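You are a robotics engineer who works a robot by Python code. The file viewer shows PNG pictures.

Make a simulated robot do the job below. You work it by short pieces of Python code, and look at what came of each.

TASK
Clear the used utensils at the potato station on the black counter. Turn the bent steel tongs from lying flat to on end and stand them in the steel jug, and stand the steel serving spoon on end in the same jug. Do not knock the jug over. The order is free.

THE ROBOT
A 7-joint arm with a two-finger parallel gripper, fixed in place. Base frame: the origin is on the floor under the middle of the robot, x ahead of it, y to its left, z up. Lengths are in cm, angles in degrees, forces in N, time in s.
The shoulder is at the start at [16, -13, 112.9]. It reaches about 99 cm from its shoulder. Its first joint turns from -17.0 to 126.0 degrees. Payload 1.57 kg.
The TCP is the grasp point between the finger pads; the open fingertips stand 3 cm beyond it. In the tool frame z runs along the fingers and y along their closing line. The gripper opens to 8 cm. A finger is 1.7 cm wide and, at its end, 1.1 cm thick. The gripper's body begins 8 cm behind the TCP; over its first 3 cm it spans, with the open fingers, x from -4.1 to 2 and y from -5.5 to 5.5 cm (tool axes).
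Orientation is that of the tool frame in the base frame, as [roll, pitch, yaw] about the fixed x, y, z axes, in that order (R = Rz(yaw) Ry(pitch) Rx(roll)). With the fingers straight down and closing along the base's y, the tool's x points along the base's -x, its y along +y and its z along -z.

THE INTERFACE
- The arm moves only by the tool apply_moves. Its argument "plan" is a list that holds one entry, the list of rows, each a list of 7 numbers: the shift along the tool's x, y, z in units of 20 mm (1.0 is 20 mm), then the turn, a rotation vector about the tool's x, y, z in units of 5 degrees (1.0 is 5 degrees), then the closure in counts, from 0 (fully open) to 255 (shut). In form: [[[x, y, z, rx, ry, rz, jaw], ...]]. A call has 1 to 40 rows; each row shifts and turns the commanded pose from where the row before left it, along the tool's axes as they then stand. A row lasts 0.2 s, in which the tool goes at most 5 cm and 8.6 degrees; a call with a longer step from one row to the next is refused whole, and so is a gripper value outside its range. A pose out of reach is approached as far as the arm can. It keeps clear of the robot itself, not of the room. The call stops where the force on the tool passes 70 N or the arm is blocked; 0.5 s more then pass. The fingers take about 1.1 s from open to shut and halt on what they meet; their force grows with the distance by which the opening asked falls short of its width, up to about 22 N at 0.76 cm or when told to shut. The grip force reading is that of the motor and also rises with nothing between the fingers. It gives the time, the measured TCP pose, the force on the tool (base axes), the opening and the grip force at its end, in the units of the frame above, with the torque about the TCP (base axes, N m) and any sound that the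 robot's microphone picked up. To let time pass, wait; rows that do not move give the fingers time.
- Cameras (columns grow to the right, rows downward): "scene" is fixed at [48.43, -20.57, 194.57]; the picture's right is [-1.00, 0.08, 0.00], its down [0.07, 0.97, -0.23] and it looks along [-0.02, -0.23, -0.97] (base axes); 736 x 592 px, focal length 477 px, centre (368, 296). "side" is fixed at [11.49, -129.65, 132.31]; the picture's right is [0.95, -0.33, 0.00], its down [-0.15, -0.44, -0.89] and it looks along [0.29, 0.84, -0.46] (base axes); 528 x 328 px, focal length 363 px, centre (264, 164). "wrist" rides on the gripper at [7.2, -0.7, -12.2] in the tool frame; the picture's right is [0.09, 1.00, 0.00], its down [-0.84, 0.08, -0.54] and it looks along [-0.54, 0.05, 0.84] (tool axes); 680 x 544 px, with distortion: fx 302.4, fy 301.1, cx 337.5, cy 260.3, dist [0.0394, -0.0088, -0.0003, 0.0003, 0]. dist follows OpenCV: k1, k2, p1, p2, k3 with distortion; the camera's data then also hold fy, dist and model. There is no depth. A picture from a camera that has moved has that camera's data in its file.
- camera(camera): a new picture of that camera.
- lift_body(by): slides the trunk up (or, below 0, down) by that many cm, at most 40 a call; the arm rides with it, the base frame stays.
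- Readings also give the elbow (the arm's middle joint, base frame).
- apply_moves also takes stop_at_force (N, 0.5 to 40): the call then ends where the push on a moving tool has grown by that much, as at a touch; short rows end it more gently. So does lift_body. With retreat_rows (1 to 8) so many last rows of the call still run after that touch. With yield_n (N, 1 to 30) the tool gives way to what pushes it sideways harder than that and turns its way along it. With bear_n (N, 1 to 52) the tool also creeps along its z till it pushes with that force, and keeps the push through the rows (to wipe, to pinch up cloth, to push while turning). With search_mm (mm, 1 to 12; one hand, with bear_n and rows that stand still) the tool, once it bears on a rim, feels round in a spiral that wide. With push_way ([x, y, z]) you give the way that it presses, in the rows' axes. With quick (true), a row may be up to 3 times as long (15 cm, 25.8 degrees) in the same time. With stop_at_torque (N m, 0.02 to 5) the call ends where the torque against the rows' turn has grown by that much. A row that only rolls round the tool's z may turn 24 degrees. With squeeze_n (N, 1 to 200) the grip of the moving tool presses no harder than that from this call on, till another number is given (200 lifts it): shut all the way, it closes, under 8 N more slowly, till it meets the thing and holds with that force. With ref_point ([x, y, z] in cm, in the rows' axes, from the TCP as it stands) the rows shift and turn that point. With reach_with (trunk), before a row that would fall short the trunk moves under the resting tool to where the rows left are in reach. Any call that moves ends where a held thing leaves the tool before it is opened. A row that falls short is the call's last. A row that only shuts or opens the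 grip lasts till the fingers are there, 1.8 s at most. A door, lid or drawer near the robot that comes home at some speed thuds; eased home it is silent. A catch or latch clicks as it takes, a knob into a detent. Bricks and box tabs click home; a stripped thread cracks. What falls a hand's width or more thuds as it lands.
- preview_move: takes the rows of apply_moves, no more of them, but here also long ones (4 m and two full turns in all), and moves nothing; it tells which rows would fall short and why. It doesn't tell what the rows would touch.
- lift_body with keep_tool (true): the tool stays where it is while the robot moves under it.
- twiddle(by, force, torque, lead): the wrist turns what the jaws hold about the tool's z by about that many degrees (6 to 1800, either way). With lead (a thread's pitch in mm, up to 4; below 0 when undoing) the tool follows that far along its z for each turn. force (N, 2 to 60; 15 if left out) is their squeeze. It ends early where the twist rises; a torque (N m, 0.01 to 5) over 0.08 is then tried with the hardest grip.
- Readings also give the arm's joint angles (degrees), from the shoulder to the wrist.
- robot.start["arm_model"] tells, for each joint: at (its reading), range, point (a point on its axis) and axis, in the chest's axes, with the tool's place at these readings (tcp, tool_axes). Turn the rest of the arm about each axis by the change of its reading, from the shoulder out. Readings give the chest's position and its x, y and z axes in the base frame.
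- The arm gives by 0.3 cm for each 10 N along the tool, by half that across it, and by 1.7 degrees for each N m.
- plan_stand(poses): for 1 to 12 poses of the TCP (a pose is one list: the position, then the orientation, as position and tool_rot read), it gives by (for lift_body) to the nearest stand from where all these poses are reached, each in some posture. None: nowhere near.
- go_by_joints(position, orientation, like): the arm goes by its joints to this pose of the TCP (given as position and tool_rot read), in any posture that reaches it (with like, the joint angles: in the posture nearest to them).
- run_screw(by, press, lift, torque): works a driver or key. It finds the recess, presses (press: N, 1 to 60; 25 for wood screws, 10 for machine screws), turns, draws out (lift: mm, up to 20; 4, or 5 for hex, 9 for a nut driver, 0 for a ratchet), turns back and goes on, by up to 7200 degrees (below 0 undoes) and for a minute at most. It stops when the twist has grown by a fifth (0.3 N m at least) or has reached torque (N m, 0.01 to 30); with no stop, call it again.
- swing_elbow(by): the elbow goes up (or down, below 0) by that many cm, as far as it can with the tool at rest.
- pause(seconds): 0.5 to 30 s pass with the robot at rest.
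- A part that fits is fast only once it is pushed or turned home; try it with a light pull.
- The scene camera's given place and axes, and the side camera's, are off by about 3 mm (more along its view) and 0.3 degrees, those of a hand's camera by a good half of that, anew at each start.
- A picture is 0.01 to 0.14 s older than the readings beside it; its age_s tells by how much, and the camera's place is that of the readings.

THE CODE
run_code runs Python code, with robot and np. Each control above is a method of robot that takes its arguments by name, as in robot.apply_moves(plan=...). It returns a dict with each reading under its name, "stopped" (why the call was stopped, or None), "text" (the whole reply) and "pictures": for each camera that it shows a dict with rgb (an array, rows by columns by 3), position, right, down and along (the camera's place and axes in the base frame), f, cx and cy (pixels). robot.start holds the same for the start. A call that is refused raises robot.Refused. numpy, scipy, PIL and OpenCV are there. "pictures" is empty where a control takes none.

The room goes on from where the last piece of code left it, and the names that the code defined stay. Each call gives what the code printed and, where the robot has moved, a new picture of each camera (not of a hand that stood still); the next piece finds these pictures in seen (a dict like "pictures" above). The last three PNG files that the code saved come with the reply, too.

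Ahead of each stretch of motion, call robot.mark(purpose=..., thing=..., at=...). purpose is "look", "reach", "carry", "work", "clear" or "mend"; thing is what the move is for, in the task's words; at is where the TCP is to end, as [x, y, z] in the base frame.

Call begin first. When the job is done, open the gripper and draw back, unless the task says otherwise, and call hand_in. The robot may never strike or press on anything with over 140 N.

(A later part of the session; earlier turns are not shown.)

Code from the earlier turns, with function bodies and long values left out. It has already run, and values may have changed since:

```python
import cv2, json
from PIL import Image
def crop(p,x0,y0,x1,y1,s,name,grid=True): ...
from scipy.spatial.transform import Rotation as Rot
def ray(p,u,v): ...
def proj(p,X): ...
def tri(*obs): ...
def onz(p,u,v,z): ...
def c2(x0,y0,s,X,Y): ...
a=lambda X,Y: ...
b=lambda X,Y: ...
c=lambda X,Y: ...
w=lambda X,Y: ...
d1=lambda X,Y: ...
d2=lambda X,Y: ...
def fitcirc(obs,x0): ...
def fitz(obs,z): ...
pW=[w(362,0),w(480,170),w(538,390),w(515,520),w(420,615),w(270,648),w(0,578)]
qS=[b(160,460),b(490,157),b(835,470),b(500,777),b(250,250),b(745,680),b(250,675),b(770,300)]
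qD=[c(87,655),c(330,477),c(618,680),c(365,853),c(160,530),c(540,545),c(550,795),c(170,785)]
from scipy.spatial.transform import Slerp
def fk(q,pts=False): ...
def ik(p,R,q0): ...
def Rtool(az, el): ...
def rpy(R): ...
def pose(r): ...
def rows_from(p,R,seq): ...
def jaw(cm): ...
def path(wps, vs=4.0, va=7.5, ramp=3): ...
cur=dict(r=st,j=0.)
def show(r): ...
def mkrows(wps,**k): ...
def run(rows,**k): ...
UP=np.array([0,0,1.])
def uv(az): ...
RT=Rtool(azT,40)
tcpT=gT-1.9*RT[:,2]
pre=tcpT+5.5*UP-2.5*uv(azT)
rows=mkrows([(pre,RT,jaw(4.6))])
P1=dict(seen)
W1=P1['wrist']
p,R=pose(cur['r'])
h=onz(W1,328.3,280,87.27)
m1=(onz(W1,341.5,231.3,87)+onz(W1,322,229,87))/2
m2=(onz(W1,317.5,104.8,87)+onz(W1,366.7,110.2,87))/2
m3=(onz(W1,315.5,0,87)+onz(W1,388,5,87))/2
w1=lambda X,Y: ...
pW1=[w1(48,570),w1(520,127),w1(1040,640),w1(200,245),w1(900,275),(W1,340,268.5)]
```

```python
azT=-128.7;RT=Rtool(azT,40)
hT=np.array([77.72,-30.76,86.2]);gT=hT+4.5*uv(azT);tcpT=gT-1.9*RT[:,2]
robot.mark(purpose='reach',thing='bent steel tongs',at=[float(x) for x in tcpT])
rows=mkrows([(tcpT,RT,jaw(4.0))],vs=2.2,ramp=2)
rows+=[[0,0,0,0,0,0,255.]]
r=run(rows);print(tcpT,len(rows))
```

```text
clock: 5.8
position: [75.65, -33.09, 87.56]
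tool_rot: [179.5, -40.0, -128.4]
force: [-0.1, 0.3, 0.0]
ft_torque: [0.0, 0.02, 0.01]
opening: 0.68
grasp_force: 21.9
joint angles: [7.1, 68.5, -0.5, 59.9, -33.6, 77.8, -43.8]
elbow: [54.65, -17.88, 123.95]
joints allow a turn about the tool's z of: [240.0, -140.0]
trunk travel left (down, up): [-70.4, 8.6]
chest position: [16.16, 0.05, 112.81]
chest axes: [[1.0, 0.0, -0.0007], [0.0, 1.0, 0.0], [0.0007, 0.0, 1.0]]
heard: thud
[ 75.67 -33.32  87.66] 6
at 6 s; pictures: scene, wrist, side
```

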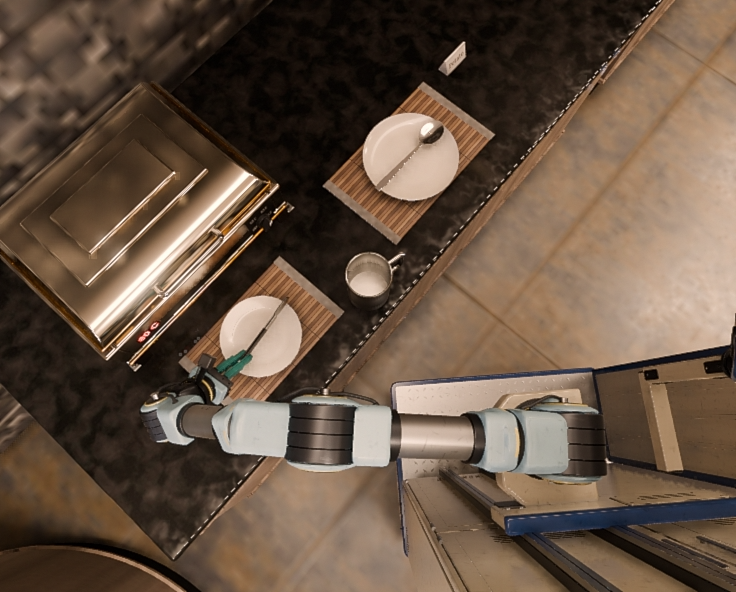

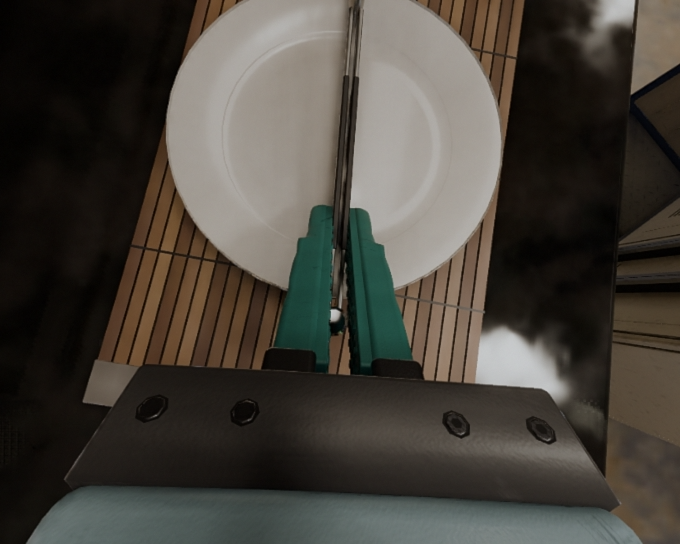

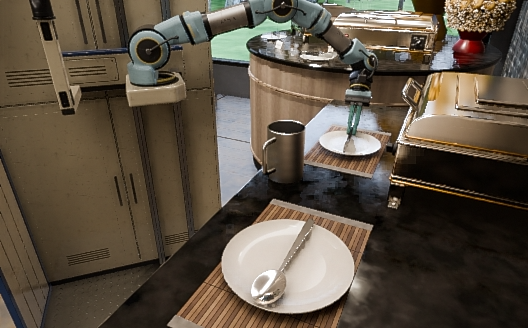

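```python
P2=dict(seen);W2=P2['wrist']
pG,RG=pose(cur['r'])
axT=RG.T@uv(azT);hinT=RG.T@(hT-pG);tipT=hinT+21.5*axT
print(axT,hinT,tipT)
print('wrist axis',[RG.T@(onz(W2,*x)-pG) for x in [(336,316,87.27),(351,76,87),(356,0,87)]])
JUG=np.array([45.55,-48.3,0])
azJ=-165.;hd=-uv(azJ)
RJ=Rtool(azJ,-50)
pJ=JUG+0.5*hd+100.0*UP-RJ@tipT
sl=Slerp([0,1],Rot.from_matrix([RG,RJ]))
wps=[(pG+4.5*UP,RG,255),(np.array([64.,-40.5,112.]),sl(0.55).as_matrix(),255),(pJ,RJ,255)]
seq=path([(pG,RG,255)]+wps)
q=np.array(cur['r']['joint angles'])
for p_,R_,j in seq:
    t=p_+R_@tipT;q,er=ik(p_,R_,q);print(p_,t,round(np.linalg.norm((t-JUG)[:2]),1),q.round(0))
rows=mkrows(wps)
RJ2=Rtool(azJ,-39);pJ2=JUG+1.0*hd+83.4*UP-RJ2@tipT
print(robot.preview_move(plan=[rows+rows_from(pJ,RJ,path([(pJ,RJ,255),(pJ2,RJ2,255)]))])['text'],pJ2)
crop(P2['scene'],210,280,320,390,8,'a.png');crop(P2['side'],310,100,390,170,11,'b.png')
```

```text
[ 0.77 -0.    0.64] [-3.26 -0.17 -0.96] [13.21 -0.17 12.86]
wrist axis [array([-2.57,  0.12, -1.78]), array([6.84, 0.02, 6.47]), array([10.2 , -0.01,  9.29])]
[ 75.65 -33.09  88.66] [ 64.28 -47.54  87.3 ] 18.7 [  7.  67.  -0.  60. -34.  78. -44.]
[ 75.65 -33.09  90.85] [ 64.28 -47.54  89.49] 18.7 [  7.  65.  -0.  61. -33.  79. -45.]
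[ 75.51 -33.19  94.14] [ 64.1  -47.58  92.56] 18.6 [  8.  62.  -0.  63. -33.  81. -46.]
[ 74.65 -33.79  97.82] [ 63.04 -47.82  94.93] 17.5 [ 10.  56.   1.  67. -31.  78. -46.]
[ 73.29 -34.74 101.08] [ 61.56 -48.09  96.16] 16.0 [ 13.  49.   2.  74. -28.  74. -46.]
[ 71.84 -35.72 103.62] [ 60.22 -48.24  96.68] 14.7 [ 17.  43.   3.  79. -25.  69. -46.]
[ 70.33 -36.71 105.78] [ 59.05 -48.28  96.9 ] 13.5 [ 21.  37.   5.  84. -21.  64. -48.]
[ 68.74 -37.73 107.71] [ 58.03 -48.24  97.  ] 12.5 [ 26.  32.   6.  89. -16.  59. -50.]
[ 67.05 -38.76 109.46] [ 57.13 -48.13  97.06] 11.6 [ 31.  28.   8.  93. -11.  54. -54.]
[ 65.21 -39.84 111.09] [ 56.29 -47.99  97.17] 10.7 [ 37.  24.  10.  97.  -4.  50. -59.]
[ 63.08 -40.97 112.61] [ 55.34 -47.86  97.36] 9.8 [ 44.  20.  12. 101.   5.  47. -66.]
[ 60.52 -42.18 114.06] [ 54.14 -47.77  97.69] 8.6 [ 51.  17.  14. 105.  15.  46. -76.]
[ 57.56 -43.44 115.39] [ 52.69 -47.72  98.13] 7.2 [ 59.  14.  15. 109.  26.  46. -87.]
[ 54.27 -44.76 116.55] [ 51.03 -47.74  98.64] 5.5 [ 66.  11.  14. 112.  37.  49. -98.]
[ 50.79 -46.1  117.46] [ 49.24 -47.83  99.17] 3.7 [  72.   10.   13.  115.   46.   54. -107.]
[ 47.75 -47.23 118.03] [ 47.66 -47.97  99.61] 2.1 [  77.   10.   11.  116.   52.   59. -114.]
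[ 45.7  -47.98 118.29] [ 46.58 -48.1   99.88] 1.0 [  80.   10.   10.  117.   55.   62. -118.]
[ 44.67 -48.35 118.39] [ 46.03 -48.17 100.  ] 0.5 [  81.   10.    9.  118.   56.   64. -119.]
every row is in reach [ 48.57 -47.31 101.71]
at 6 s; pictures: scene, wrist, side, a.png, b.png
```

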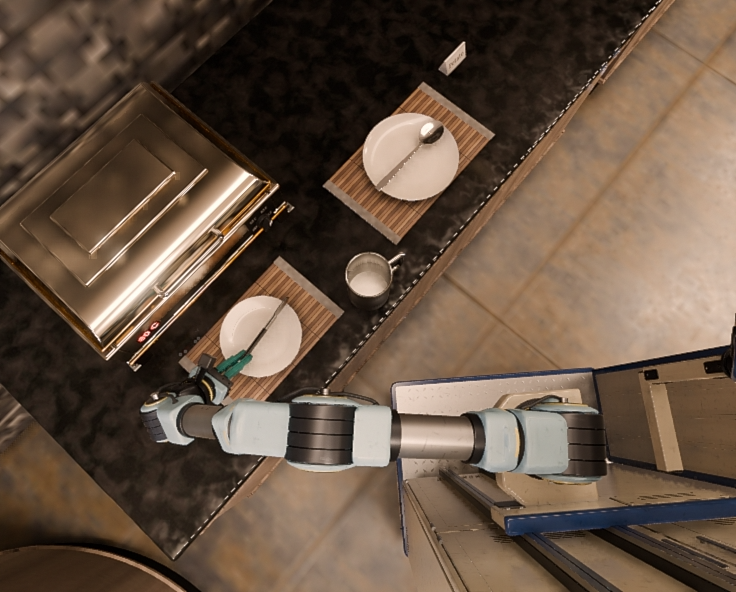

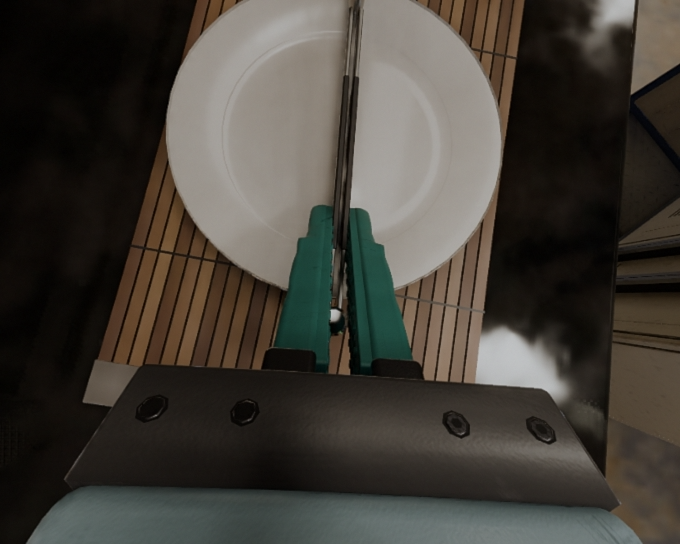

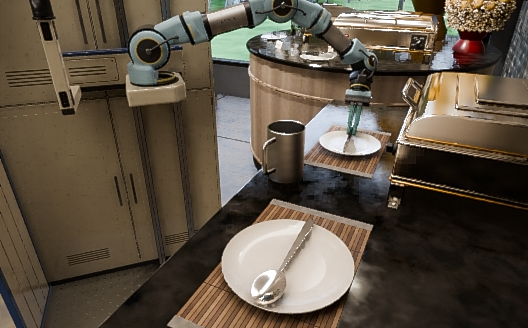

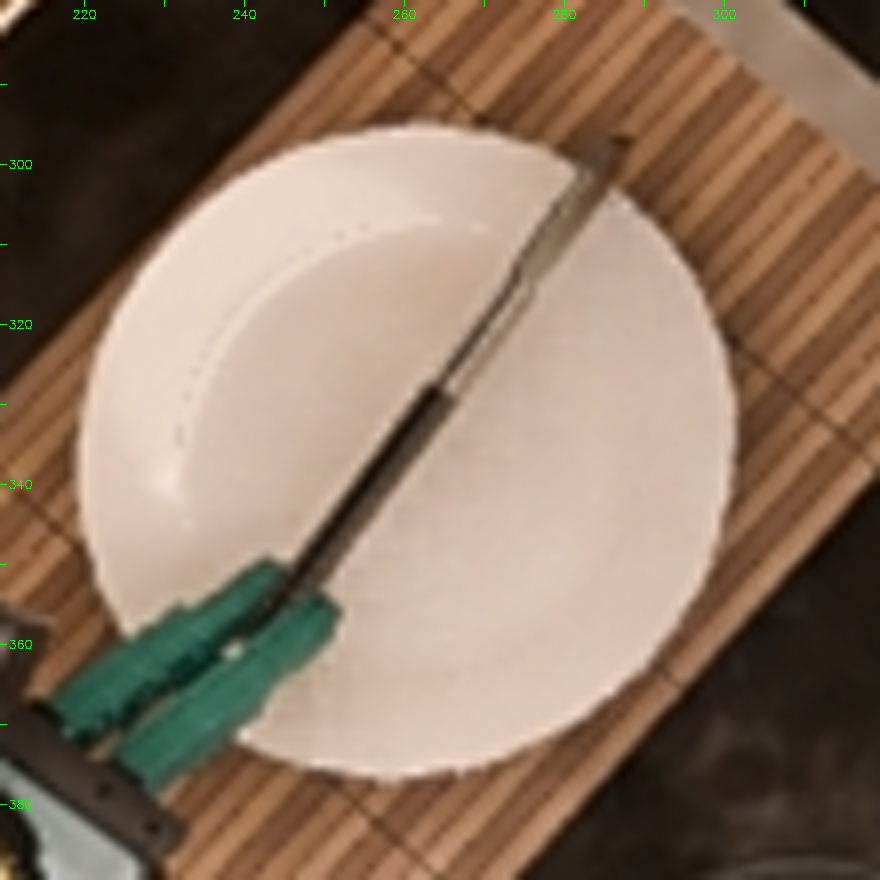

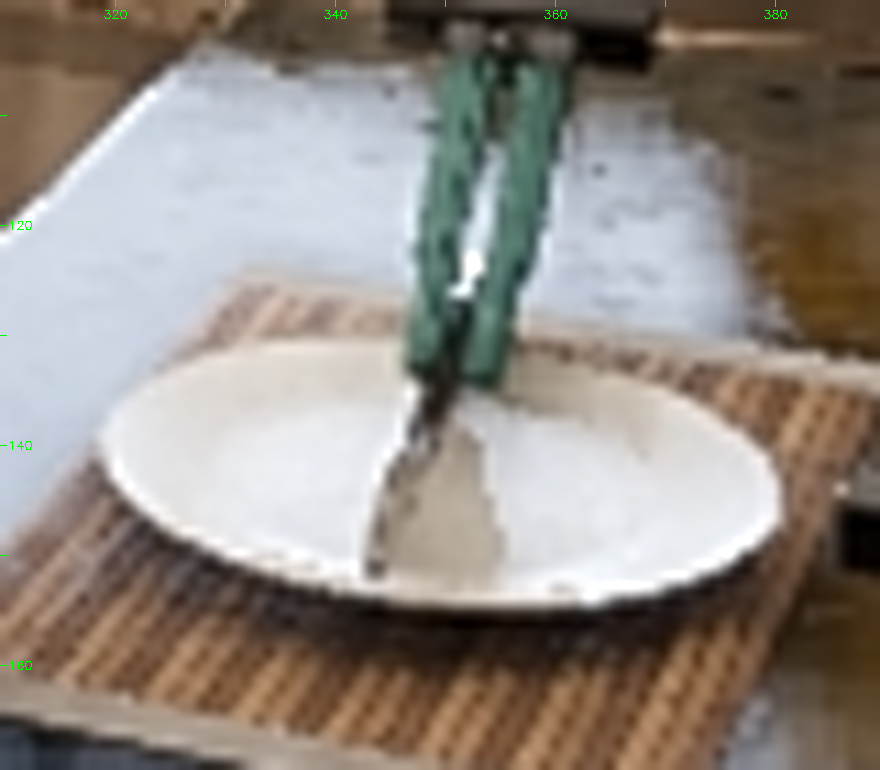

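```python
hinT[1]=0.0;tipT=hinT+21.5*axT
pJ=JUG+0.5*hd+100.5*UP-RJ@tipT
wps=[(pG+4.5*UP,RG,255),(np.array([65.,-40.,116.]),sl(0.55).as_matrix(),255),(pJ,RJ,255)]
seq=path([(pG,RG,255)]+wps,va=7.0)
T=np.array([p_+R_@tipT for p_,R_,j in seq]);near=np.linalg.norm((T-JUG)[:,:2],axis=1)<9
print(T[near,2].min(),len(seq))
assert T[near,2].min()>100
robot.mark(purpose='carry',thing='bent steel tongs',at=[float(x) for x in pJ2])
r=run(mkrows(wps,va=7.0));print(pJ,rpy(RJ))
```

```text
100.33785061355366 19
clock: 10.1
position: [44.71, -48.68, 119.03]
tool_rot: [-179.7, 49.9, -164.6]
force: [-0.4, -0.2, -0.3]
ft_torque: [0.01, 0.03, 0.0]
opening: 0.68
grasp_force: 22.4
joint angles: [79.5, 10.3, 7.1, 116.6, 55.8, 65.1, -118.4]
elbow: [18.43, -23.7, 151.8]
joints allow a turn about the tool's z of: [290.0, -50.0]
trunk travel left (down, up): [-70.4, 8.6]
chest position: [16.12, -0.12, 112.91]
chest axes: [[1.0, 0.0, -0.0003], [0.0, 1.0, 0.0003], [0.0003, -0.0003, 1.0]]
[ 44.72 -48.51 118.89] [ 180.   50. -165.]
at 10 s; pictures: scene, wrist, side
```

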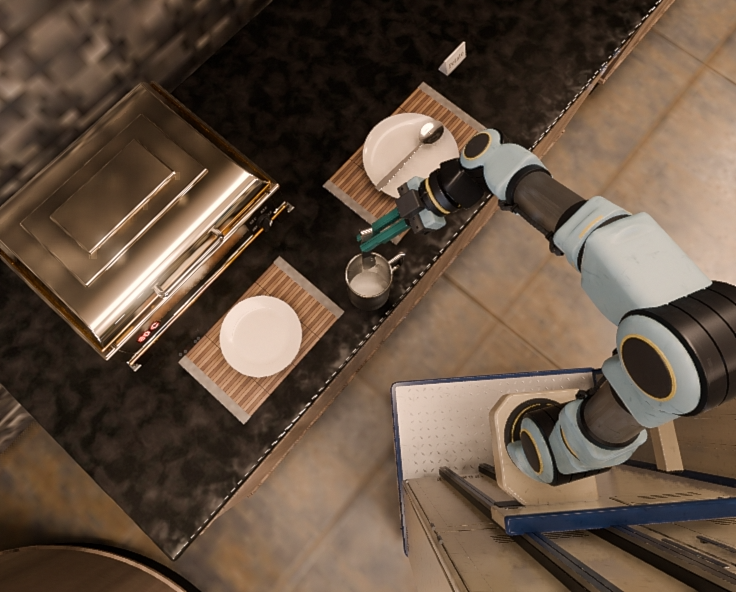

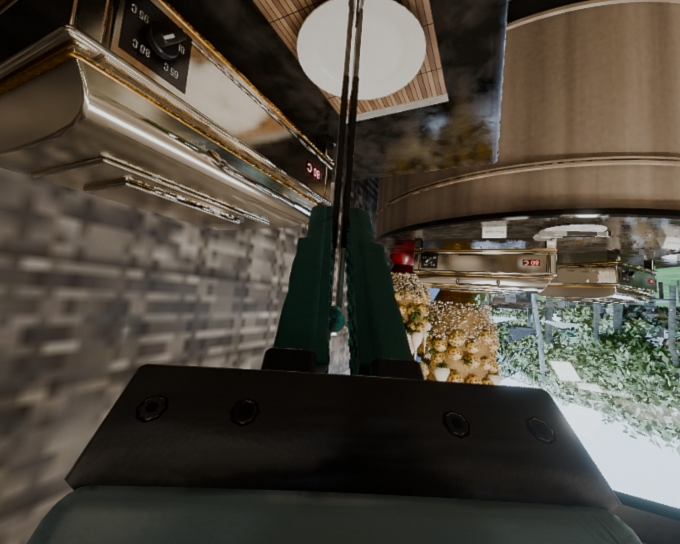

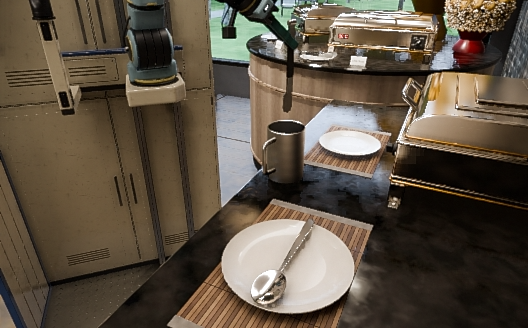

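```python
P3=dict(seen);p,R=pose(cur['r'])
def overlay(pic,pts,box,s,name,gam=1.0):
    x0,y0,x1,y1=box
    q=dict(pic);q['rgb']=(255*(pic['rgb']/255.)**gam).astype(np.uint8)
    crop(q,*box,s,name);im=np.array(Image.open(name))
    for u_,v_ in proj(pic,np.array(pts)):
        cv2.circle(im,(int((u_-x0+.5)*s),int((v_-y0+.5)*s)),2,(255,0,0),-1)
    Image.fromarray(im).save(name)
rim=[JUG+97.1*UP+5*uv(t) for t in range(0,360,30)]
pts=rim+[p+R@tipT,p+R@hinT,p+R@np.array([0,0,3])]
overlay(P3['side'],pts,(250,25,330,145),8,'a.png',.7);overlay(P3['scene'],pts,(330,210,420,320),9,'b.png',.8)
```

```text
at 10 s; pictures: a.png, b.png
```

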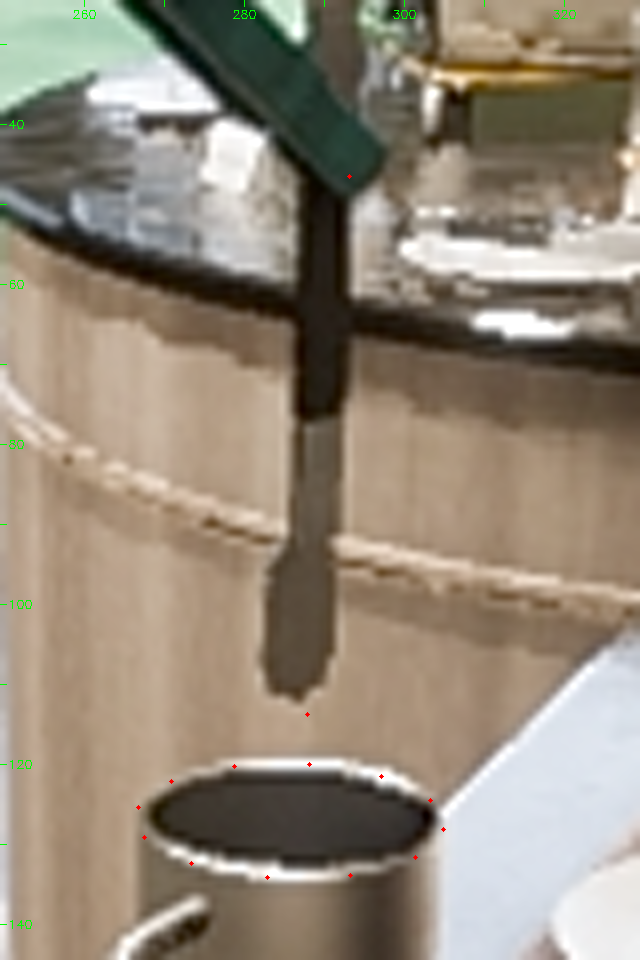

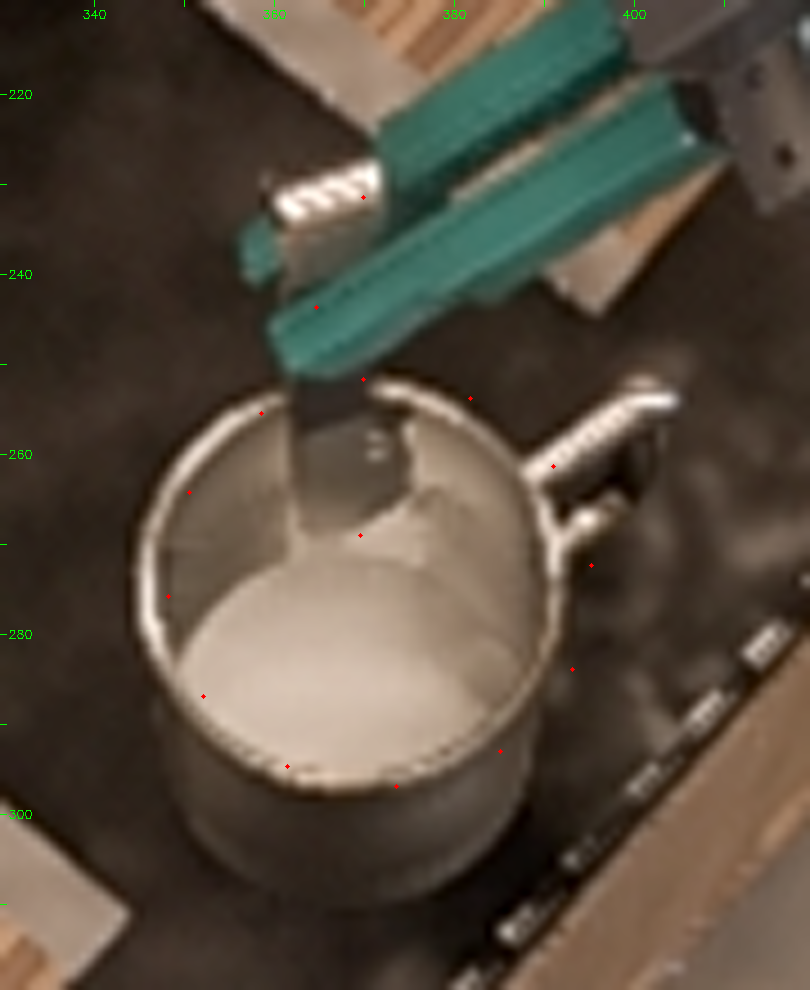

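```python
tipT=tipT+R.T@(-0.5*hd+0.4*UP)
RJ2=Rtool(azJ,-41.5)
ax=RJ2@(hinT-tipT);print('lean',np.degrees(np.arccos(ax[2]/np.linalg.norm(ax))))
pA=JUG+1.0*hd+84.8*UP-RJ2@tipT
pB=pA-2.0*UP
print('lowest finger corner at end',(pB+RJ2@np.array([.85,0,3]))[2],'cam',pB+RJ2@np.array([7.2,-.7,-12.2]))
robot.mark(purpose='carry',thing='bent steel tongs',at=[float(x) for x in pA-1.3*UP])
r=run(mkrows([(pA,RJ2,255)],vs=2.8))
if not r['stopped']:
    p,R=pose(r)
    rows=rows_from(p,R,[(p-0.25*(i+1)*UP,R,255) for i in range(8)])
    r=run(rows,stop_at_force=2.0)
p,R=pose(r);print('tip',p+R@tipT)
```

```text
lean 9.858364118342996
lowest finger corner at end 97.90734436965342 cam [ 35.43 -51.73 105.08]
clock: 12.2
position: [48.23, -47.43, 102.66]
tool_rot: [180.0, 41.8, -165.4]
force: [-0.9, 0.8, -1.1]
ft_torque: [0.04, 0.01, 0.01]
opening: 0.68
grasp_force: 22.0
joint angles: [73.9, 24.8, 10.5, 124.0, 62.7, 42.1, -131.4]
elbow: [22.2, -32.23, 147.76]
joints allow a turn about the tool's z of: [310.0, -160.0]
trunk travel left (down, up): [-70.4, 8.6]
chest position: [16.13, -0.13, 112.91]
chest axes: [[1.0, 0.0, -0.0003], [0.0, 1.0, 0.0004], [0.0003, -0.0004, 1.0]]
clock: 13.8
position: [48.22, -47.44, 101.66]
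tool_rot: [180.0, 41.8, -165.4]
force: [-0.4, 0.1, -1.8]
ft_torque: [-0.03, -0.02, 0.0]
opening: 0.68
grasp_force: 22.7
joint angles: [74.3, 26.0, 10.9, 124.3, 63.7, 41.2, -133.3]
elbow: [22.38, -33.06, 147.53]
joints allow a turn about the tool's z of: [310.0, -160.0]
trunk travel left (down, up): [-70.4, 8.6]
chest position: [16.13, -0.13, 112.9]
chest axes: [[1.0, 0.0, -0.0003], [0.0, 1.0, 0.0003], [0.0003, -0.0003, 1.0]]
stopped in row 6: the force on the tool changed by as much as was asked; the commanded pose now lies on the row's line, as far along as the tool got
tip [ 46.56 -47.88  83.73]
at 14 s; pictures: scene, wrist, side
```

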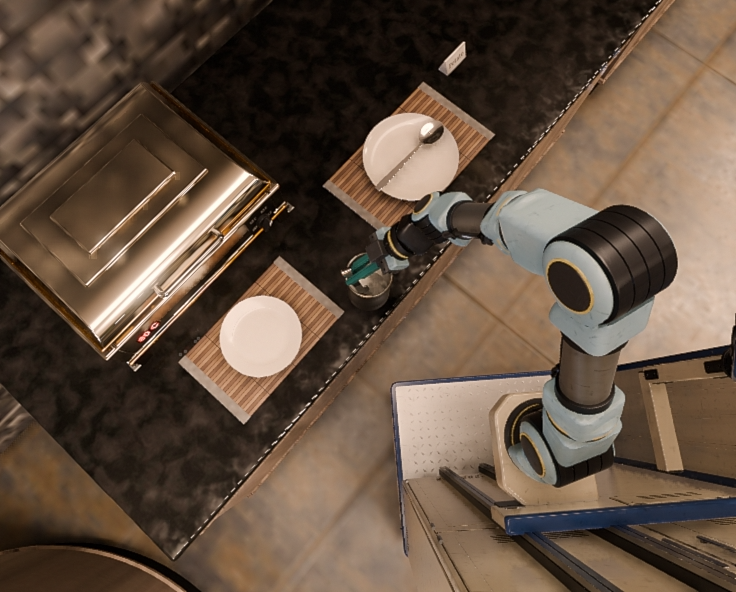

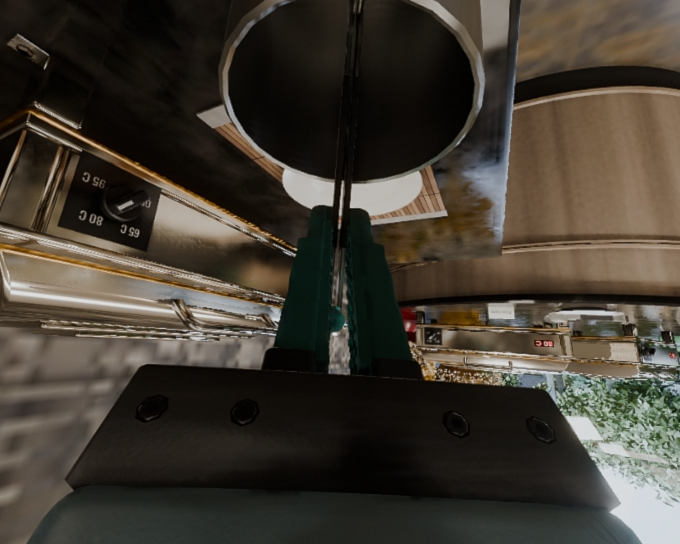

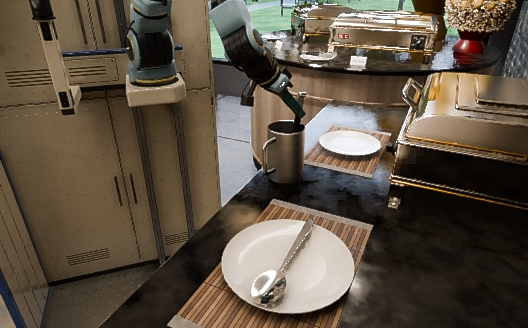

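```python
P4=dict(seen);W4=P4['wrist']
r=robot.pause(seconds=0.6);print(r['text'])
q=dict(W4);q['rgb']=(255*(W4['rgb']/255.)**.55).astype(np.uint8)
crop(q,200,0,500,340,3,'a.png')
outer=[(W4,219.5,85),(W4,229,42),(W4,484.5,85),(W4,470,35),(W4,345,184),(W4,245,140),(W4,445,156),(W4,268,0),(W4,436,0)]
inner=[(W4,228,85),(W4,474,85),(W4,345,180.5),(W4,290,0),(W4,404,0),(W4,250,138),(W4,441,152)]
for z in (96.8,97.1,97.4): print(z,fitz(outer,z),fitz(inner,z))
p,R=pose(cur['r'])
overlay(P4['side'],rim+[p+R@tipT,p+R@hinT],(250,80,330,190),8,'b.png',.7)
```

```text
clock: 14.4
position: [48.21, -47.43, 101.67]
tool_rot: [180.0, 41.8, -165.4]
force: [-0.5, 0.1, -0.5]
mean force: [0.24, 0.29, -0.95]
ft_torque: [-0.01, -0.02, -0.01]
opening: 0.68
grasp_force: 22.0
joint angles: [74.3, 26.0, 10.9, 124.3, 63.7, 41.2, -133.3]
elbow: [22.38, -33.06, 147.53]
trunk travel left (down, up): [-70.4, 8.6]
chest position: [16.13, -0.13, 112.91]
chest axes: [[1.0, 0.0, -0.0003], [0.0, 1.0, 0.0003], [0.0003, -0.0003, 1.0]]
96.8 (array([ 45.88, -48.24,   5.21]), np.float64(0.04002179418821239)) (array([ 45.83, -48.3 ,   4.87]), np.float64(0.018381698358626686))
97.1 (array([ 45.54, -48.35,   5.04]), np.float64(0.03872379006350535)) (array([ 45.5 , -48.41,   4.71]), np.float64(0.017785535169167588))
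97.4 (array([ 45.2 , -48.47,   4.87]), np.float64(0.03742578591858425)) (array([ 45.16, -48.52,   4.55]), np.float64(0.0171893719708498))
at 14 s; pictures: scene, wrist, side, a.png, b.png
```

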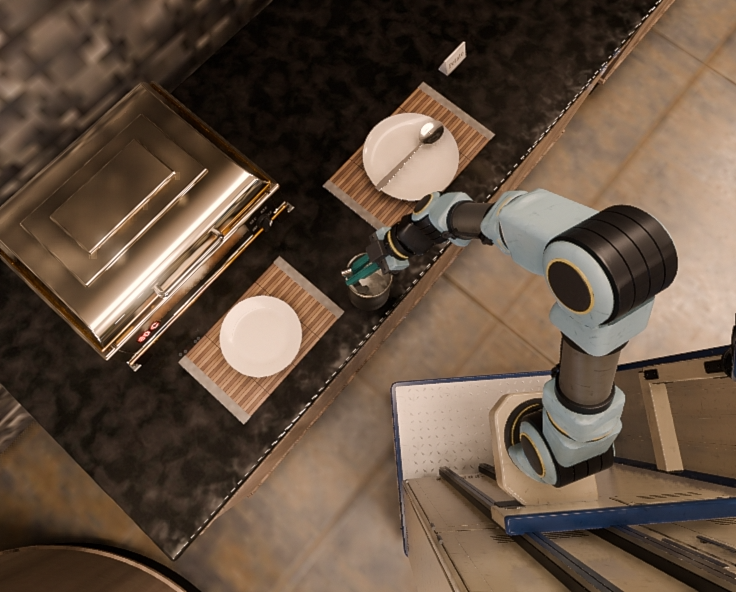

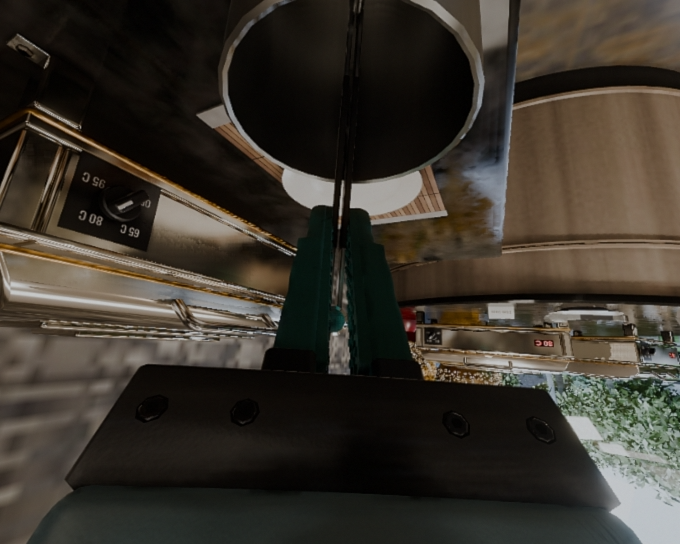

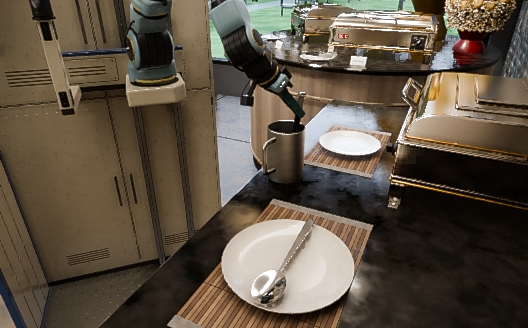

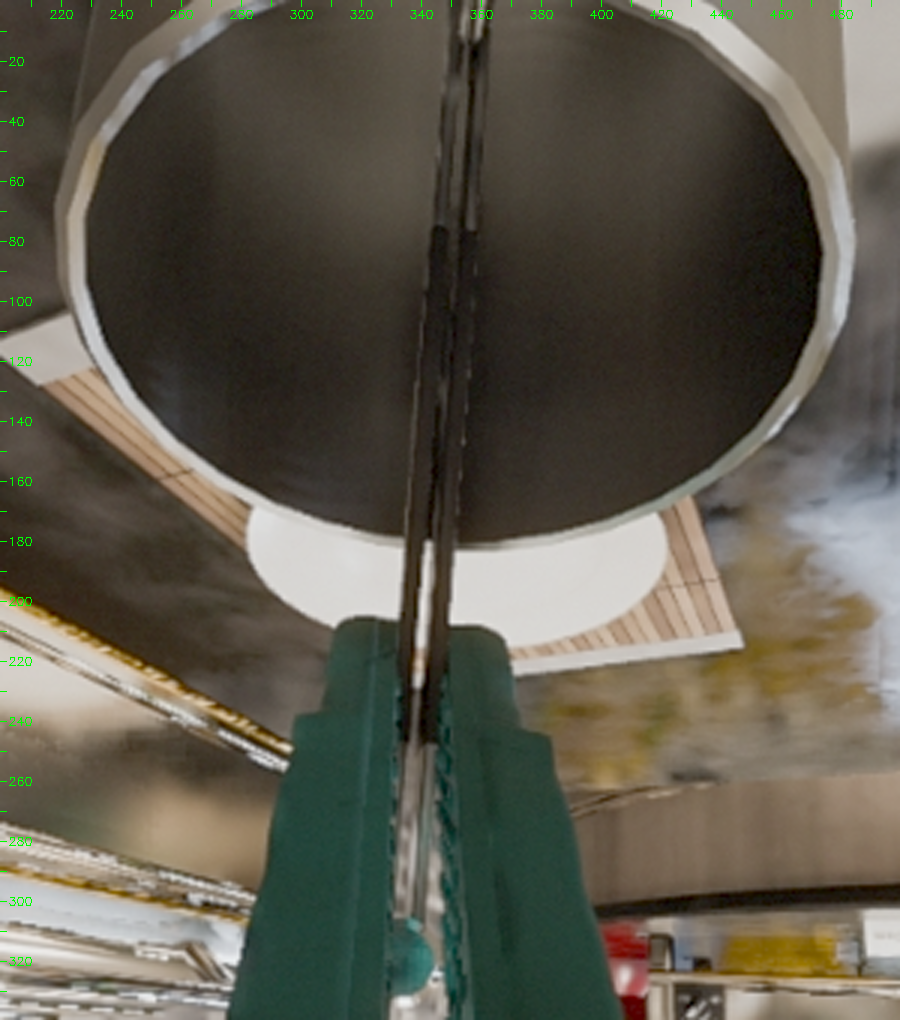

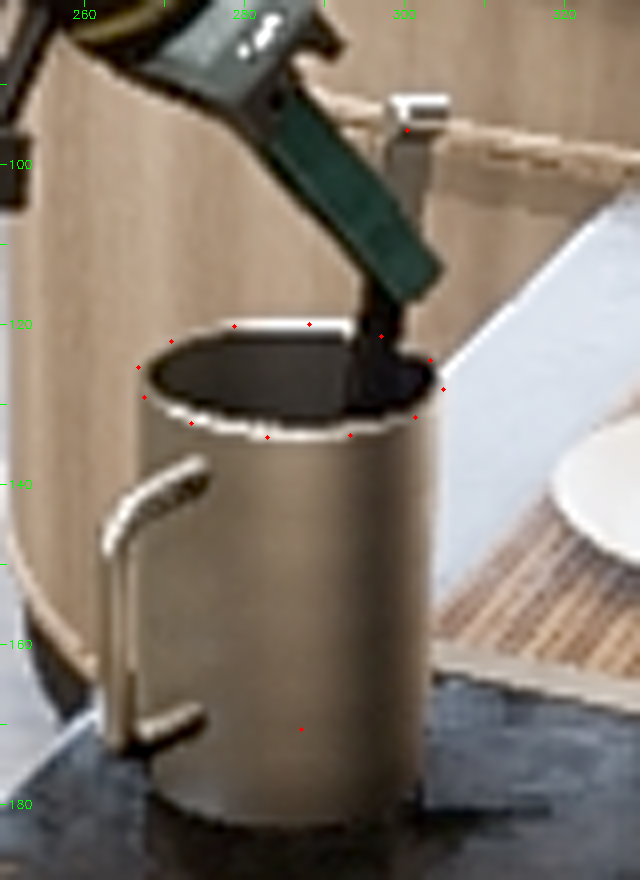

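```python
JUG=np.array([45.53,-48.37,0])
robot.mark(purpose='clear',thing='bent steel tongs',at=[float(x) for x in p-7*R[:,2]])
rows=[[0,0,0,0,0,0,jaw(x)] for x in (1.3,2.2,4.0)]
r=run(rows)
```

```text
clock: 15.8
position: [48.22, -47.42, 101.65]
tool_rot: [179.9, 41.7, -165.5]
force: [-0.4, -0.4, 0.9]
mean force: [-0.2, 0.2, -0.15]
ft_torque: [0.01, 0.0, -0.02]
opening: 3.99
grasp_force: 0.1
joint angles: [74.3, 26.0, 10.9, 124.3, 63.6, 41.2, -133.1]
elbow: [22.38, -33.06, 147.53]
joints allow a turn about the tool's z of: [310.0, -160.0]
trunk travel left (down, up): [-70.4, 8.6]
chest position: [16.13, -0.13, 112.91]
chest axes: [[1.0, 0.0, -0.0003], [0.0, 1.0, 0.0003], [0.0003, -0.0003, 1.0]]
at 16 s; pictures: scene, wrist, side
```

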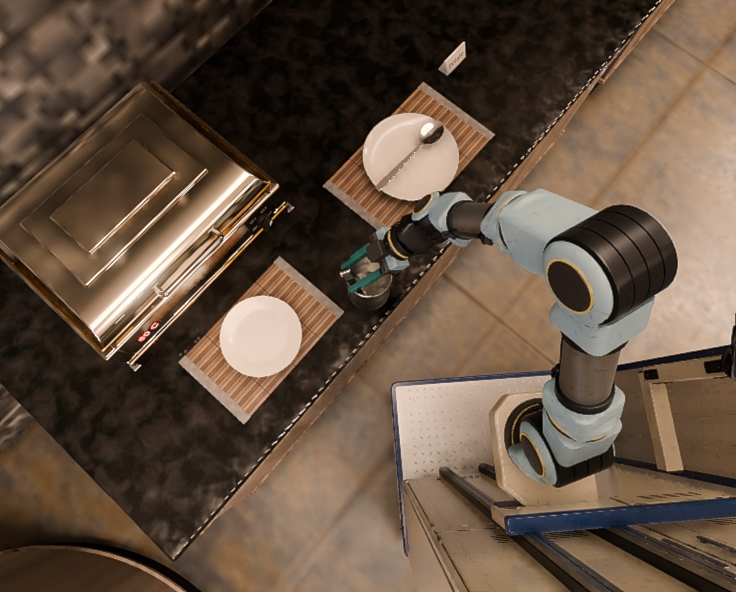

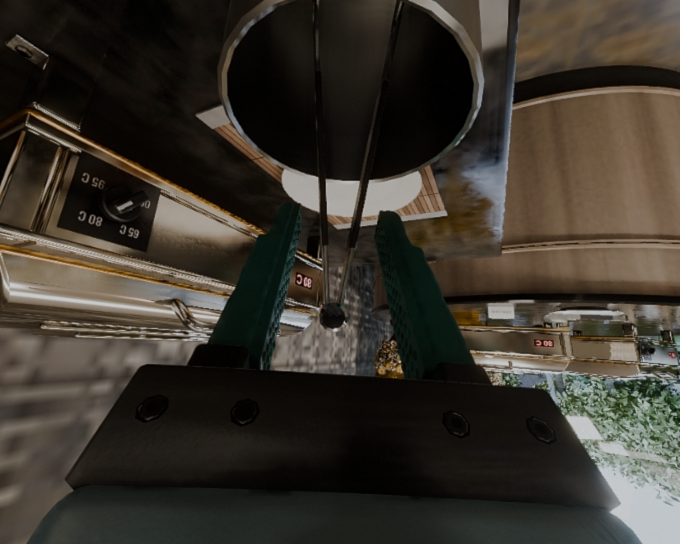

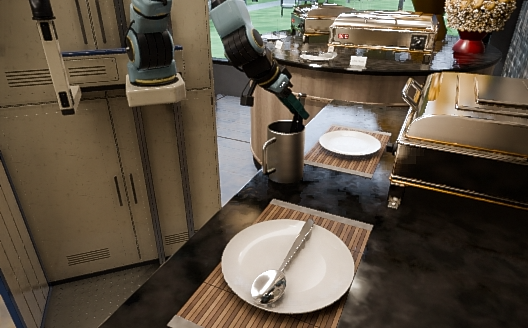

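```python
P5=dict(seen)
azS=-135.6;RS=Rtool(azS,40)
eS=np.array([41.65,-73.35,85.6]);gS=eS+4.7*uv(azS);tcpS=gS-2.2*RS[:,2]
preS=tcpS+5.5*UP-2.5*uv(azS)
p,R=pose(cur['r']);sl=Slerp([0,1],Rot.from_matrix([R,RS]))
back=p-6*R[:,2]
wps=[(back,R,jaw(4)),(np.array([41.,-60.,105.5]),sl(0.4).as_matrix(),jaw(4)),(preS,RS,jaw(4))]
seq=path([(p,R,jaw(4))]+wps)
tongsTop=JUG+4.9*hd+105.3*UP
obst=np.array(rim+[tongsTop,tongsTop-4*UP-0.8*hd])
def segd(A,B,X):
    t=np.clip((X-A)@(B-A)/((B-A)@(B-A)),0,1);return np.linalg.norm(A+t[:,None]*(B-A)-X,axis=1).min()
def check(seq,q,tip=None):
    for p_,R_,j in seq:
        qq=q.copy();qq[2]*=0.7
        q,er=ik(p_,R_,qq);_,_,PP=fk(q,True)
        print(p_,'fing %.1f body %.1f cam %.1f fore %.1f'%(segd(p_+3*R_[:,2],p_-8*R_[:,2],obst),segd(p_-8*R_[:,2],PP[5],obst),np.linalg.norm(obst-(p_+R_@[7.2,-.7,-12.2]),axis=1).min(),segd(PP[3],PP[5],obst)),'wrist',PP[5].round(0),q.round(0),'' if tip is None else (p_+R_@tip,round(float(np.linalg.norm((p_+R_@tip-JUG)[:2])),1)))
    return q
q=check(seq+[(tcpS,RS,0)],np.array(cur['r']['joint angles']))
rows=mkrows(wps);print(len(rows),robot.preview_move(plan=[rows])['text'])
```

```text
[ 47.53 -47.49 102.53] fing 0.7 body 8.7 cam 11.8 fore 22.6 wrist [ 33. -51. 119.] [  73.   25.    9.  125.   63.   43. -133.] 
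[ 46.19 -47.73 104.3 ] fing 1.6 body 10.7 cam 14.0 fore 24.8 wrist [ 32. -52. 121.] [  73.   22.    6.  125.   61.   46. -131.] 
[ 43.92 -48.86 106.13] fing 4.6 body 13.7 cam 17.0 fore 27.8 wrist [ 30. -53. 123.] [  74.   20.    3.  123.   57.   50. -129.] 
[ 42.49 -51.7  106.03] fing 6.7 body 15.3 cam 19.1 fore 28.9 wrist [ 30. -55. 125.] [  71.   21.   -0.  118.   48.   49. -124.] 
[ 41.81 -54.08 105.92] fing 6.3 body 16.3 cam 20.9 fore 29.3 wrist [ 32. -57. 126.] [  68.   22.   -3.  114.   40.   49. -119.] 
[ 41.35 -56.33 105.79] fing 6.9 body 17.2 cam 22.5 fore 29.4 wrist [ 33. -58. 127.] [  65.   23.   -5.  110.   32.   48. -114.] 
[ 41.07 -58.52 105.64] fing 8.2 body 17.8 cam 23.8 fore 29.2 wrist [ 35. -59. 127.] [  61.   25.   -8.  106.   24.   47. -109.] 
[ 41.   -60.72 105.39] fing 9.9 body 18.3 cam 24.8 fore 28.7 wrist [ 38. -60. 128.] [  58.   27.  -10.  102.   16.   47. -104.] 
[ 41.   -62.88 104.68] fing 11.6 body 18.4 cam 25.4 fore 27.8 wrist [ 40. -61. 127.] [  55.   30.  -12.   99.    8.   47. -100.] 
[ 41.   -64.99 103.45] fing 13.4 body 18.2 cam 25.5 fore 26.3 wrist [ 42. -62. 126.] [ 52.  33. -14.  96.   1.  46. -96.] 
[ 41.01 -67.03 101.78] fing 15.2 body 17.6 cam 25.1 fore 24.4 wrist [ 44. -62. 124.] [ 49.  37. -16.  93.  -6.  45. -92.] 
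[ 41.02 -68.99  99.72] fing 16.3 body 17.0 cam 24.5 fore 22.1 wrist [ 47. -63. 121.] [ 46.  42. -19.  91. -12.  43. -88.] 
[ 41.04 -70.88  97.36] fing 16.6 body 16.7 cam 23.6 fore 19.5 wrist [ 49. -63. 117.] [ 44.  47. -21.  88. -19.  42. -84.] 
[ 41.06 -72.42  95.14] fing 16.7 body 16.4 cam 22.7 fore 17.0 wrist [ 50. -64. 114.] [ 42.  51. -23.  86. -25.  41. -79.] 
[ 41.08 -73.42  93.58] fing 16.9 body 16.0 cam 22.1 fore 15.3 wrist [ 51. -64. 111.] [ 41.  55. -23.  84. -30.  41. -76.] 
[ 41.09 -73.9   92.79] fing 17.1 body 15.8 cam 21.9 fore 14.5 wrist [ 51. -64. 110.] [ 41.  56. -22.  83. -33.  42. -73.] 
[ 39.3  -75.65  87.29] fing 19.3 body 14.7 cam 22.0 fore 12.7 wrist [ 50. -66. 105.] [ 45.  62. -21.  81. -36.  38. -70.] 
16 every row is in reach
at 16 s; pictures: scene, wrist, side
```

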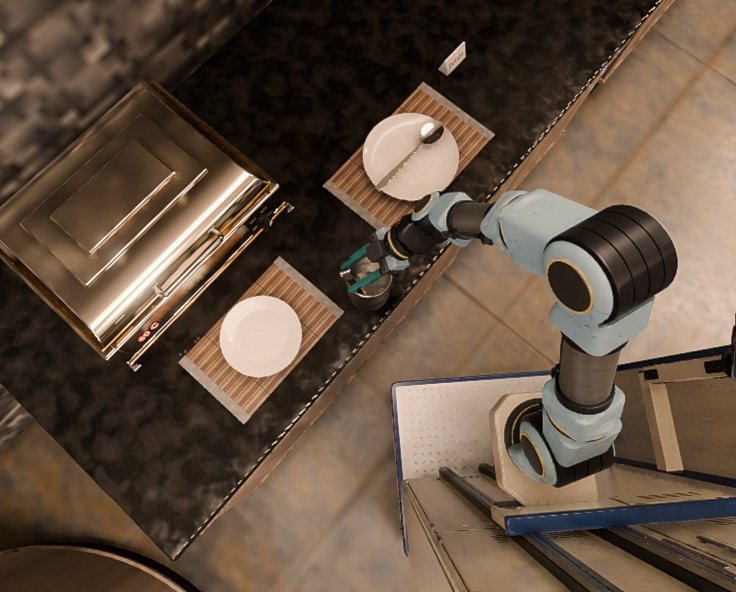

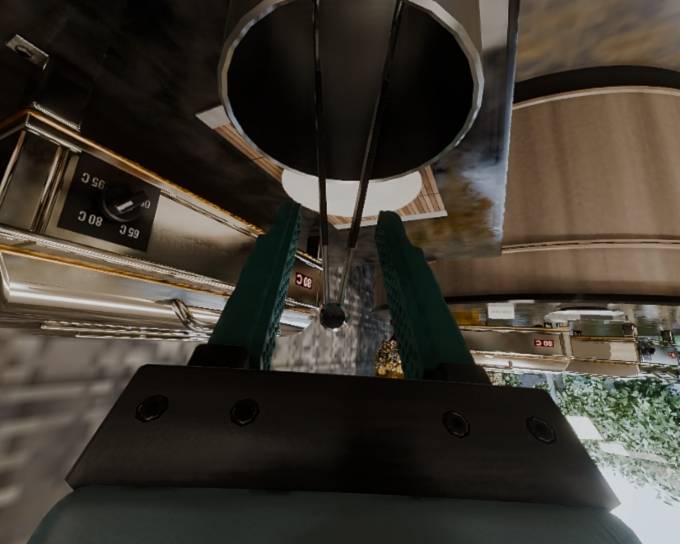

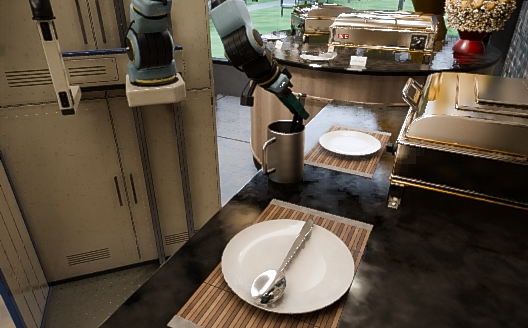

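```python
TH=35
RS=Rtool(azS,TH);tcpS=gS-2.3*RS[:,2];preS=tcpS+5.5*UP-2.0*uv(azS)
sl=Slerp([0,1],Rot.from_matrix([R,RS]))
back=p-6.5*R[:,2]
wps=[(back,R,jaw(4)),(np.array([41.,-60.,105.5]),sl(0.4).as_matrix(),jaw(4)),(preS,RS,jaw(4))]
robot.mark(purpose='reach',thing='steel serving spoon',at=[float(x) for x in tcpS])
r=run(mkrows(wps,va=7.0));print(preS,rpy(RS))
```

```text
clock: 19.5
position: [41.04, -74.48, 92.96]
tool_rot: [-179.8, -35.2, -135.4]
force: [0.2, -0.4, -0.2]
ft_torque: [0.02, 0.01, -0.02]
opening: 3.99
grasp_force: 0.0
joint angles: [39.7, 56.2, -28.2, 82.5, -18.2, 39.5, -86.1]
elbow: [41.94, -37.22, 132.02]
joints allow a turn about the tool's z of: [310.0, -110.0]
trunk travel left (down, up): [-70.4, 8.6]
chest position: [16.15, -0.14, 112.9]
chest axes: [[1.0, 0.0, -0.0005], [0.0, 1.0, 0.0005], [0.0005, -0.0005, 1.0]]
[ 40.66 -74.32  92.98] [ 180.   -35.  -135.6]
at 19 s; pictures: scene, wrist, side
```

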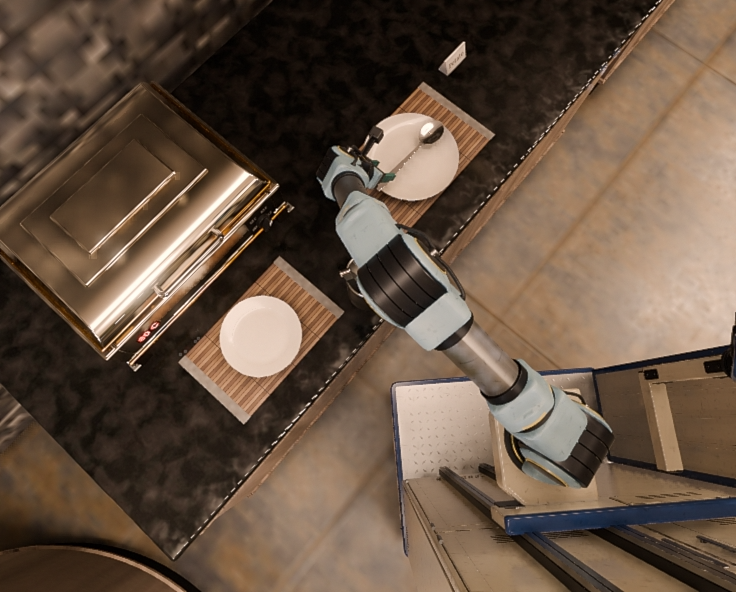

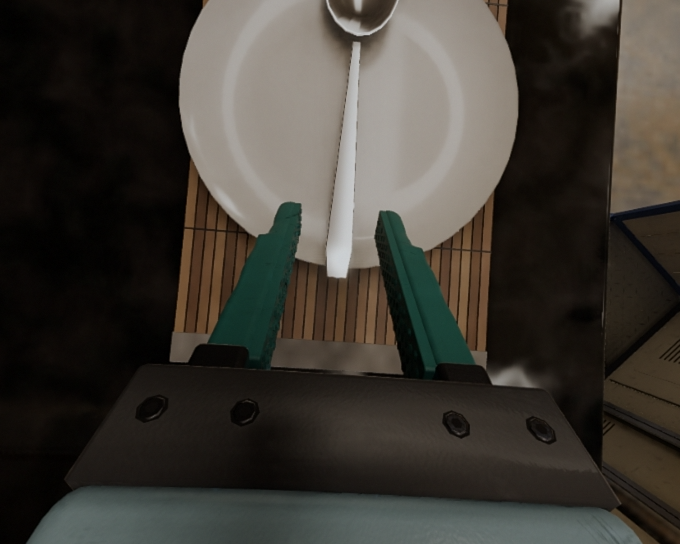

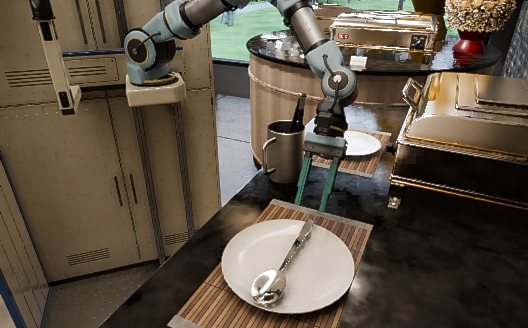

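```python
P6=dict(seen);W6=P6['wrist'];D6=P6['side']
crop(W6,270,0,430,300,3.5 and 4,'a.png');crop(D6,235,190,345,315,8,'b.png')
p,R=pose(cur['r'])
print([proj(D6,p+R@np.array([sx*.85,sy*2.4,3]))[0] for sy in (-1,1) for sx in (1,-1)])
qW=[(W6,179,100),(W6,519,100),(W6,204,0),(W6,484,0),(W6,365,268.5),(W6,310,264),(W6,198,175),(W6,494,190)]
print(fitcirc(qW+qD,[33,-82,85,12]))
for z in (85,85.3): print(fitz(qW,z),fitz(qS,z),fitz(qD,z))
```

```text
[array([320.28, 212.15]), array([322.15, 212.57]), array([297.37, 206.06]), array([299.68, 206.6 ])]
(array([ 32.31, -82.3 ,  85.68,  12.19]), np.float64(0.3677164760703491))
(array([ 31.94, -82.54,  12.72]), np.float64(0.13771631602063295)) (array([ 33.04, -82.22,  12.29]), np.float64(0.1684366225958751)) (array([ 32.62, -81.71,  12.23]), np.float64(0.21899716839058314))
(array([ 32.08, -82.43,  12.55]), np.float64(0.13586279901915077)) (array([ 33.08, -82.05,  12.25]), np.float64(0.1679754473558681)) (array([ 32.48, -82.01,  12.15]), np.float64(0.21760847362743618))
at 19 s; pictures: a.png, b.png
```

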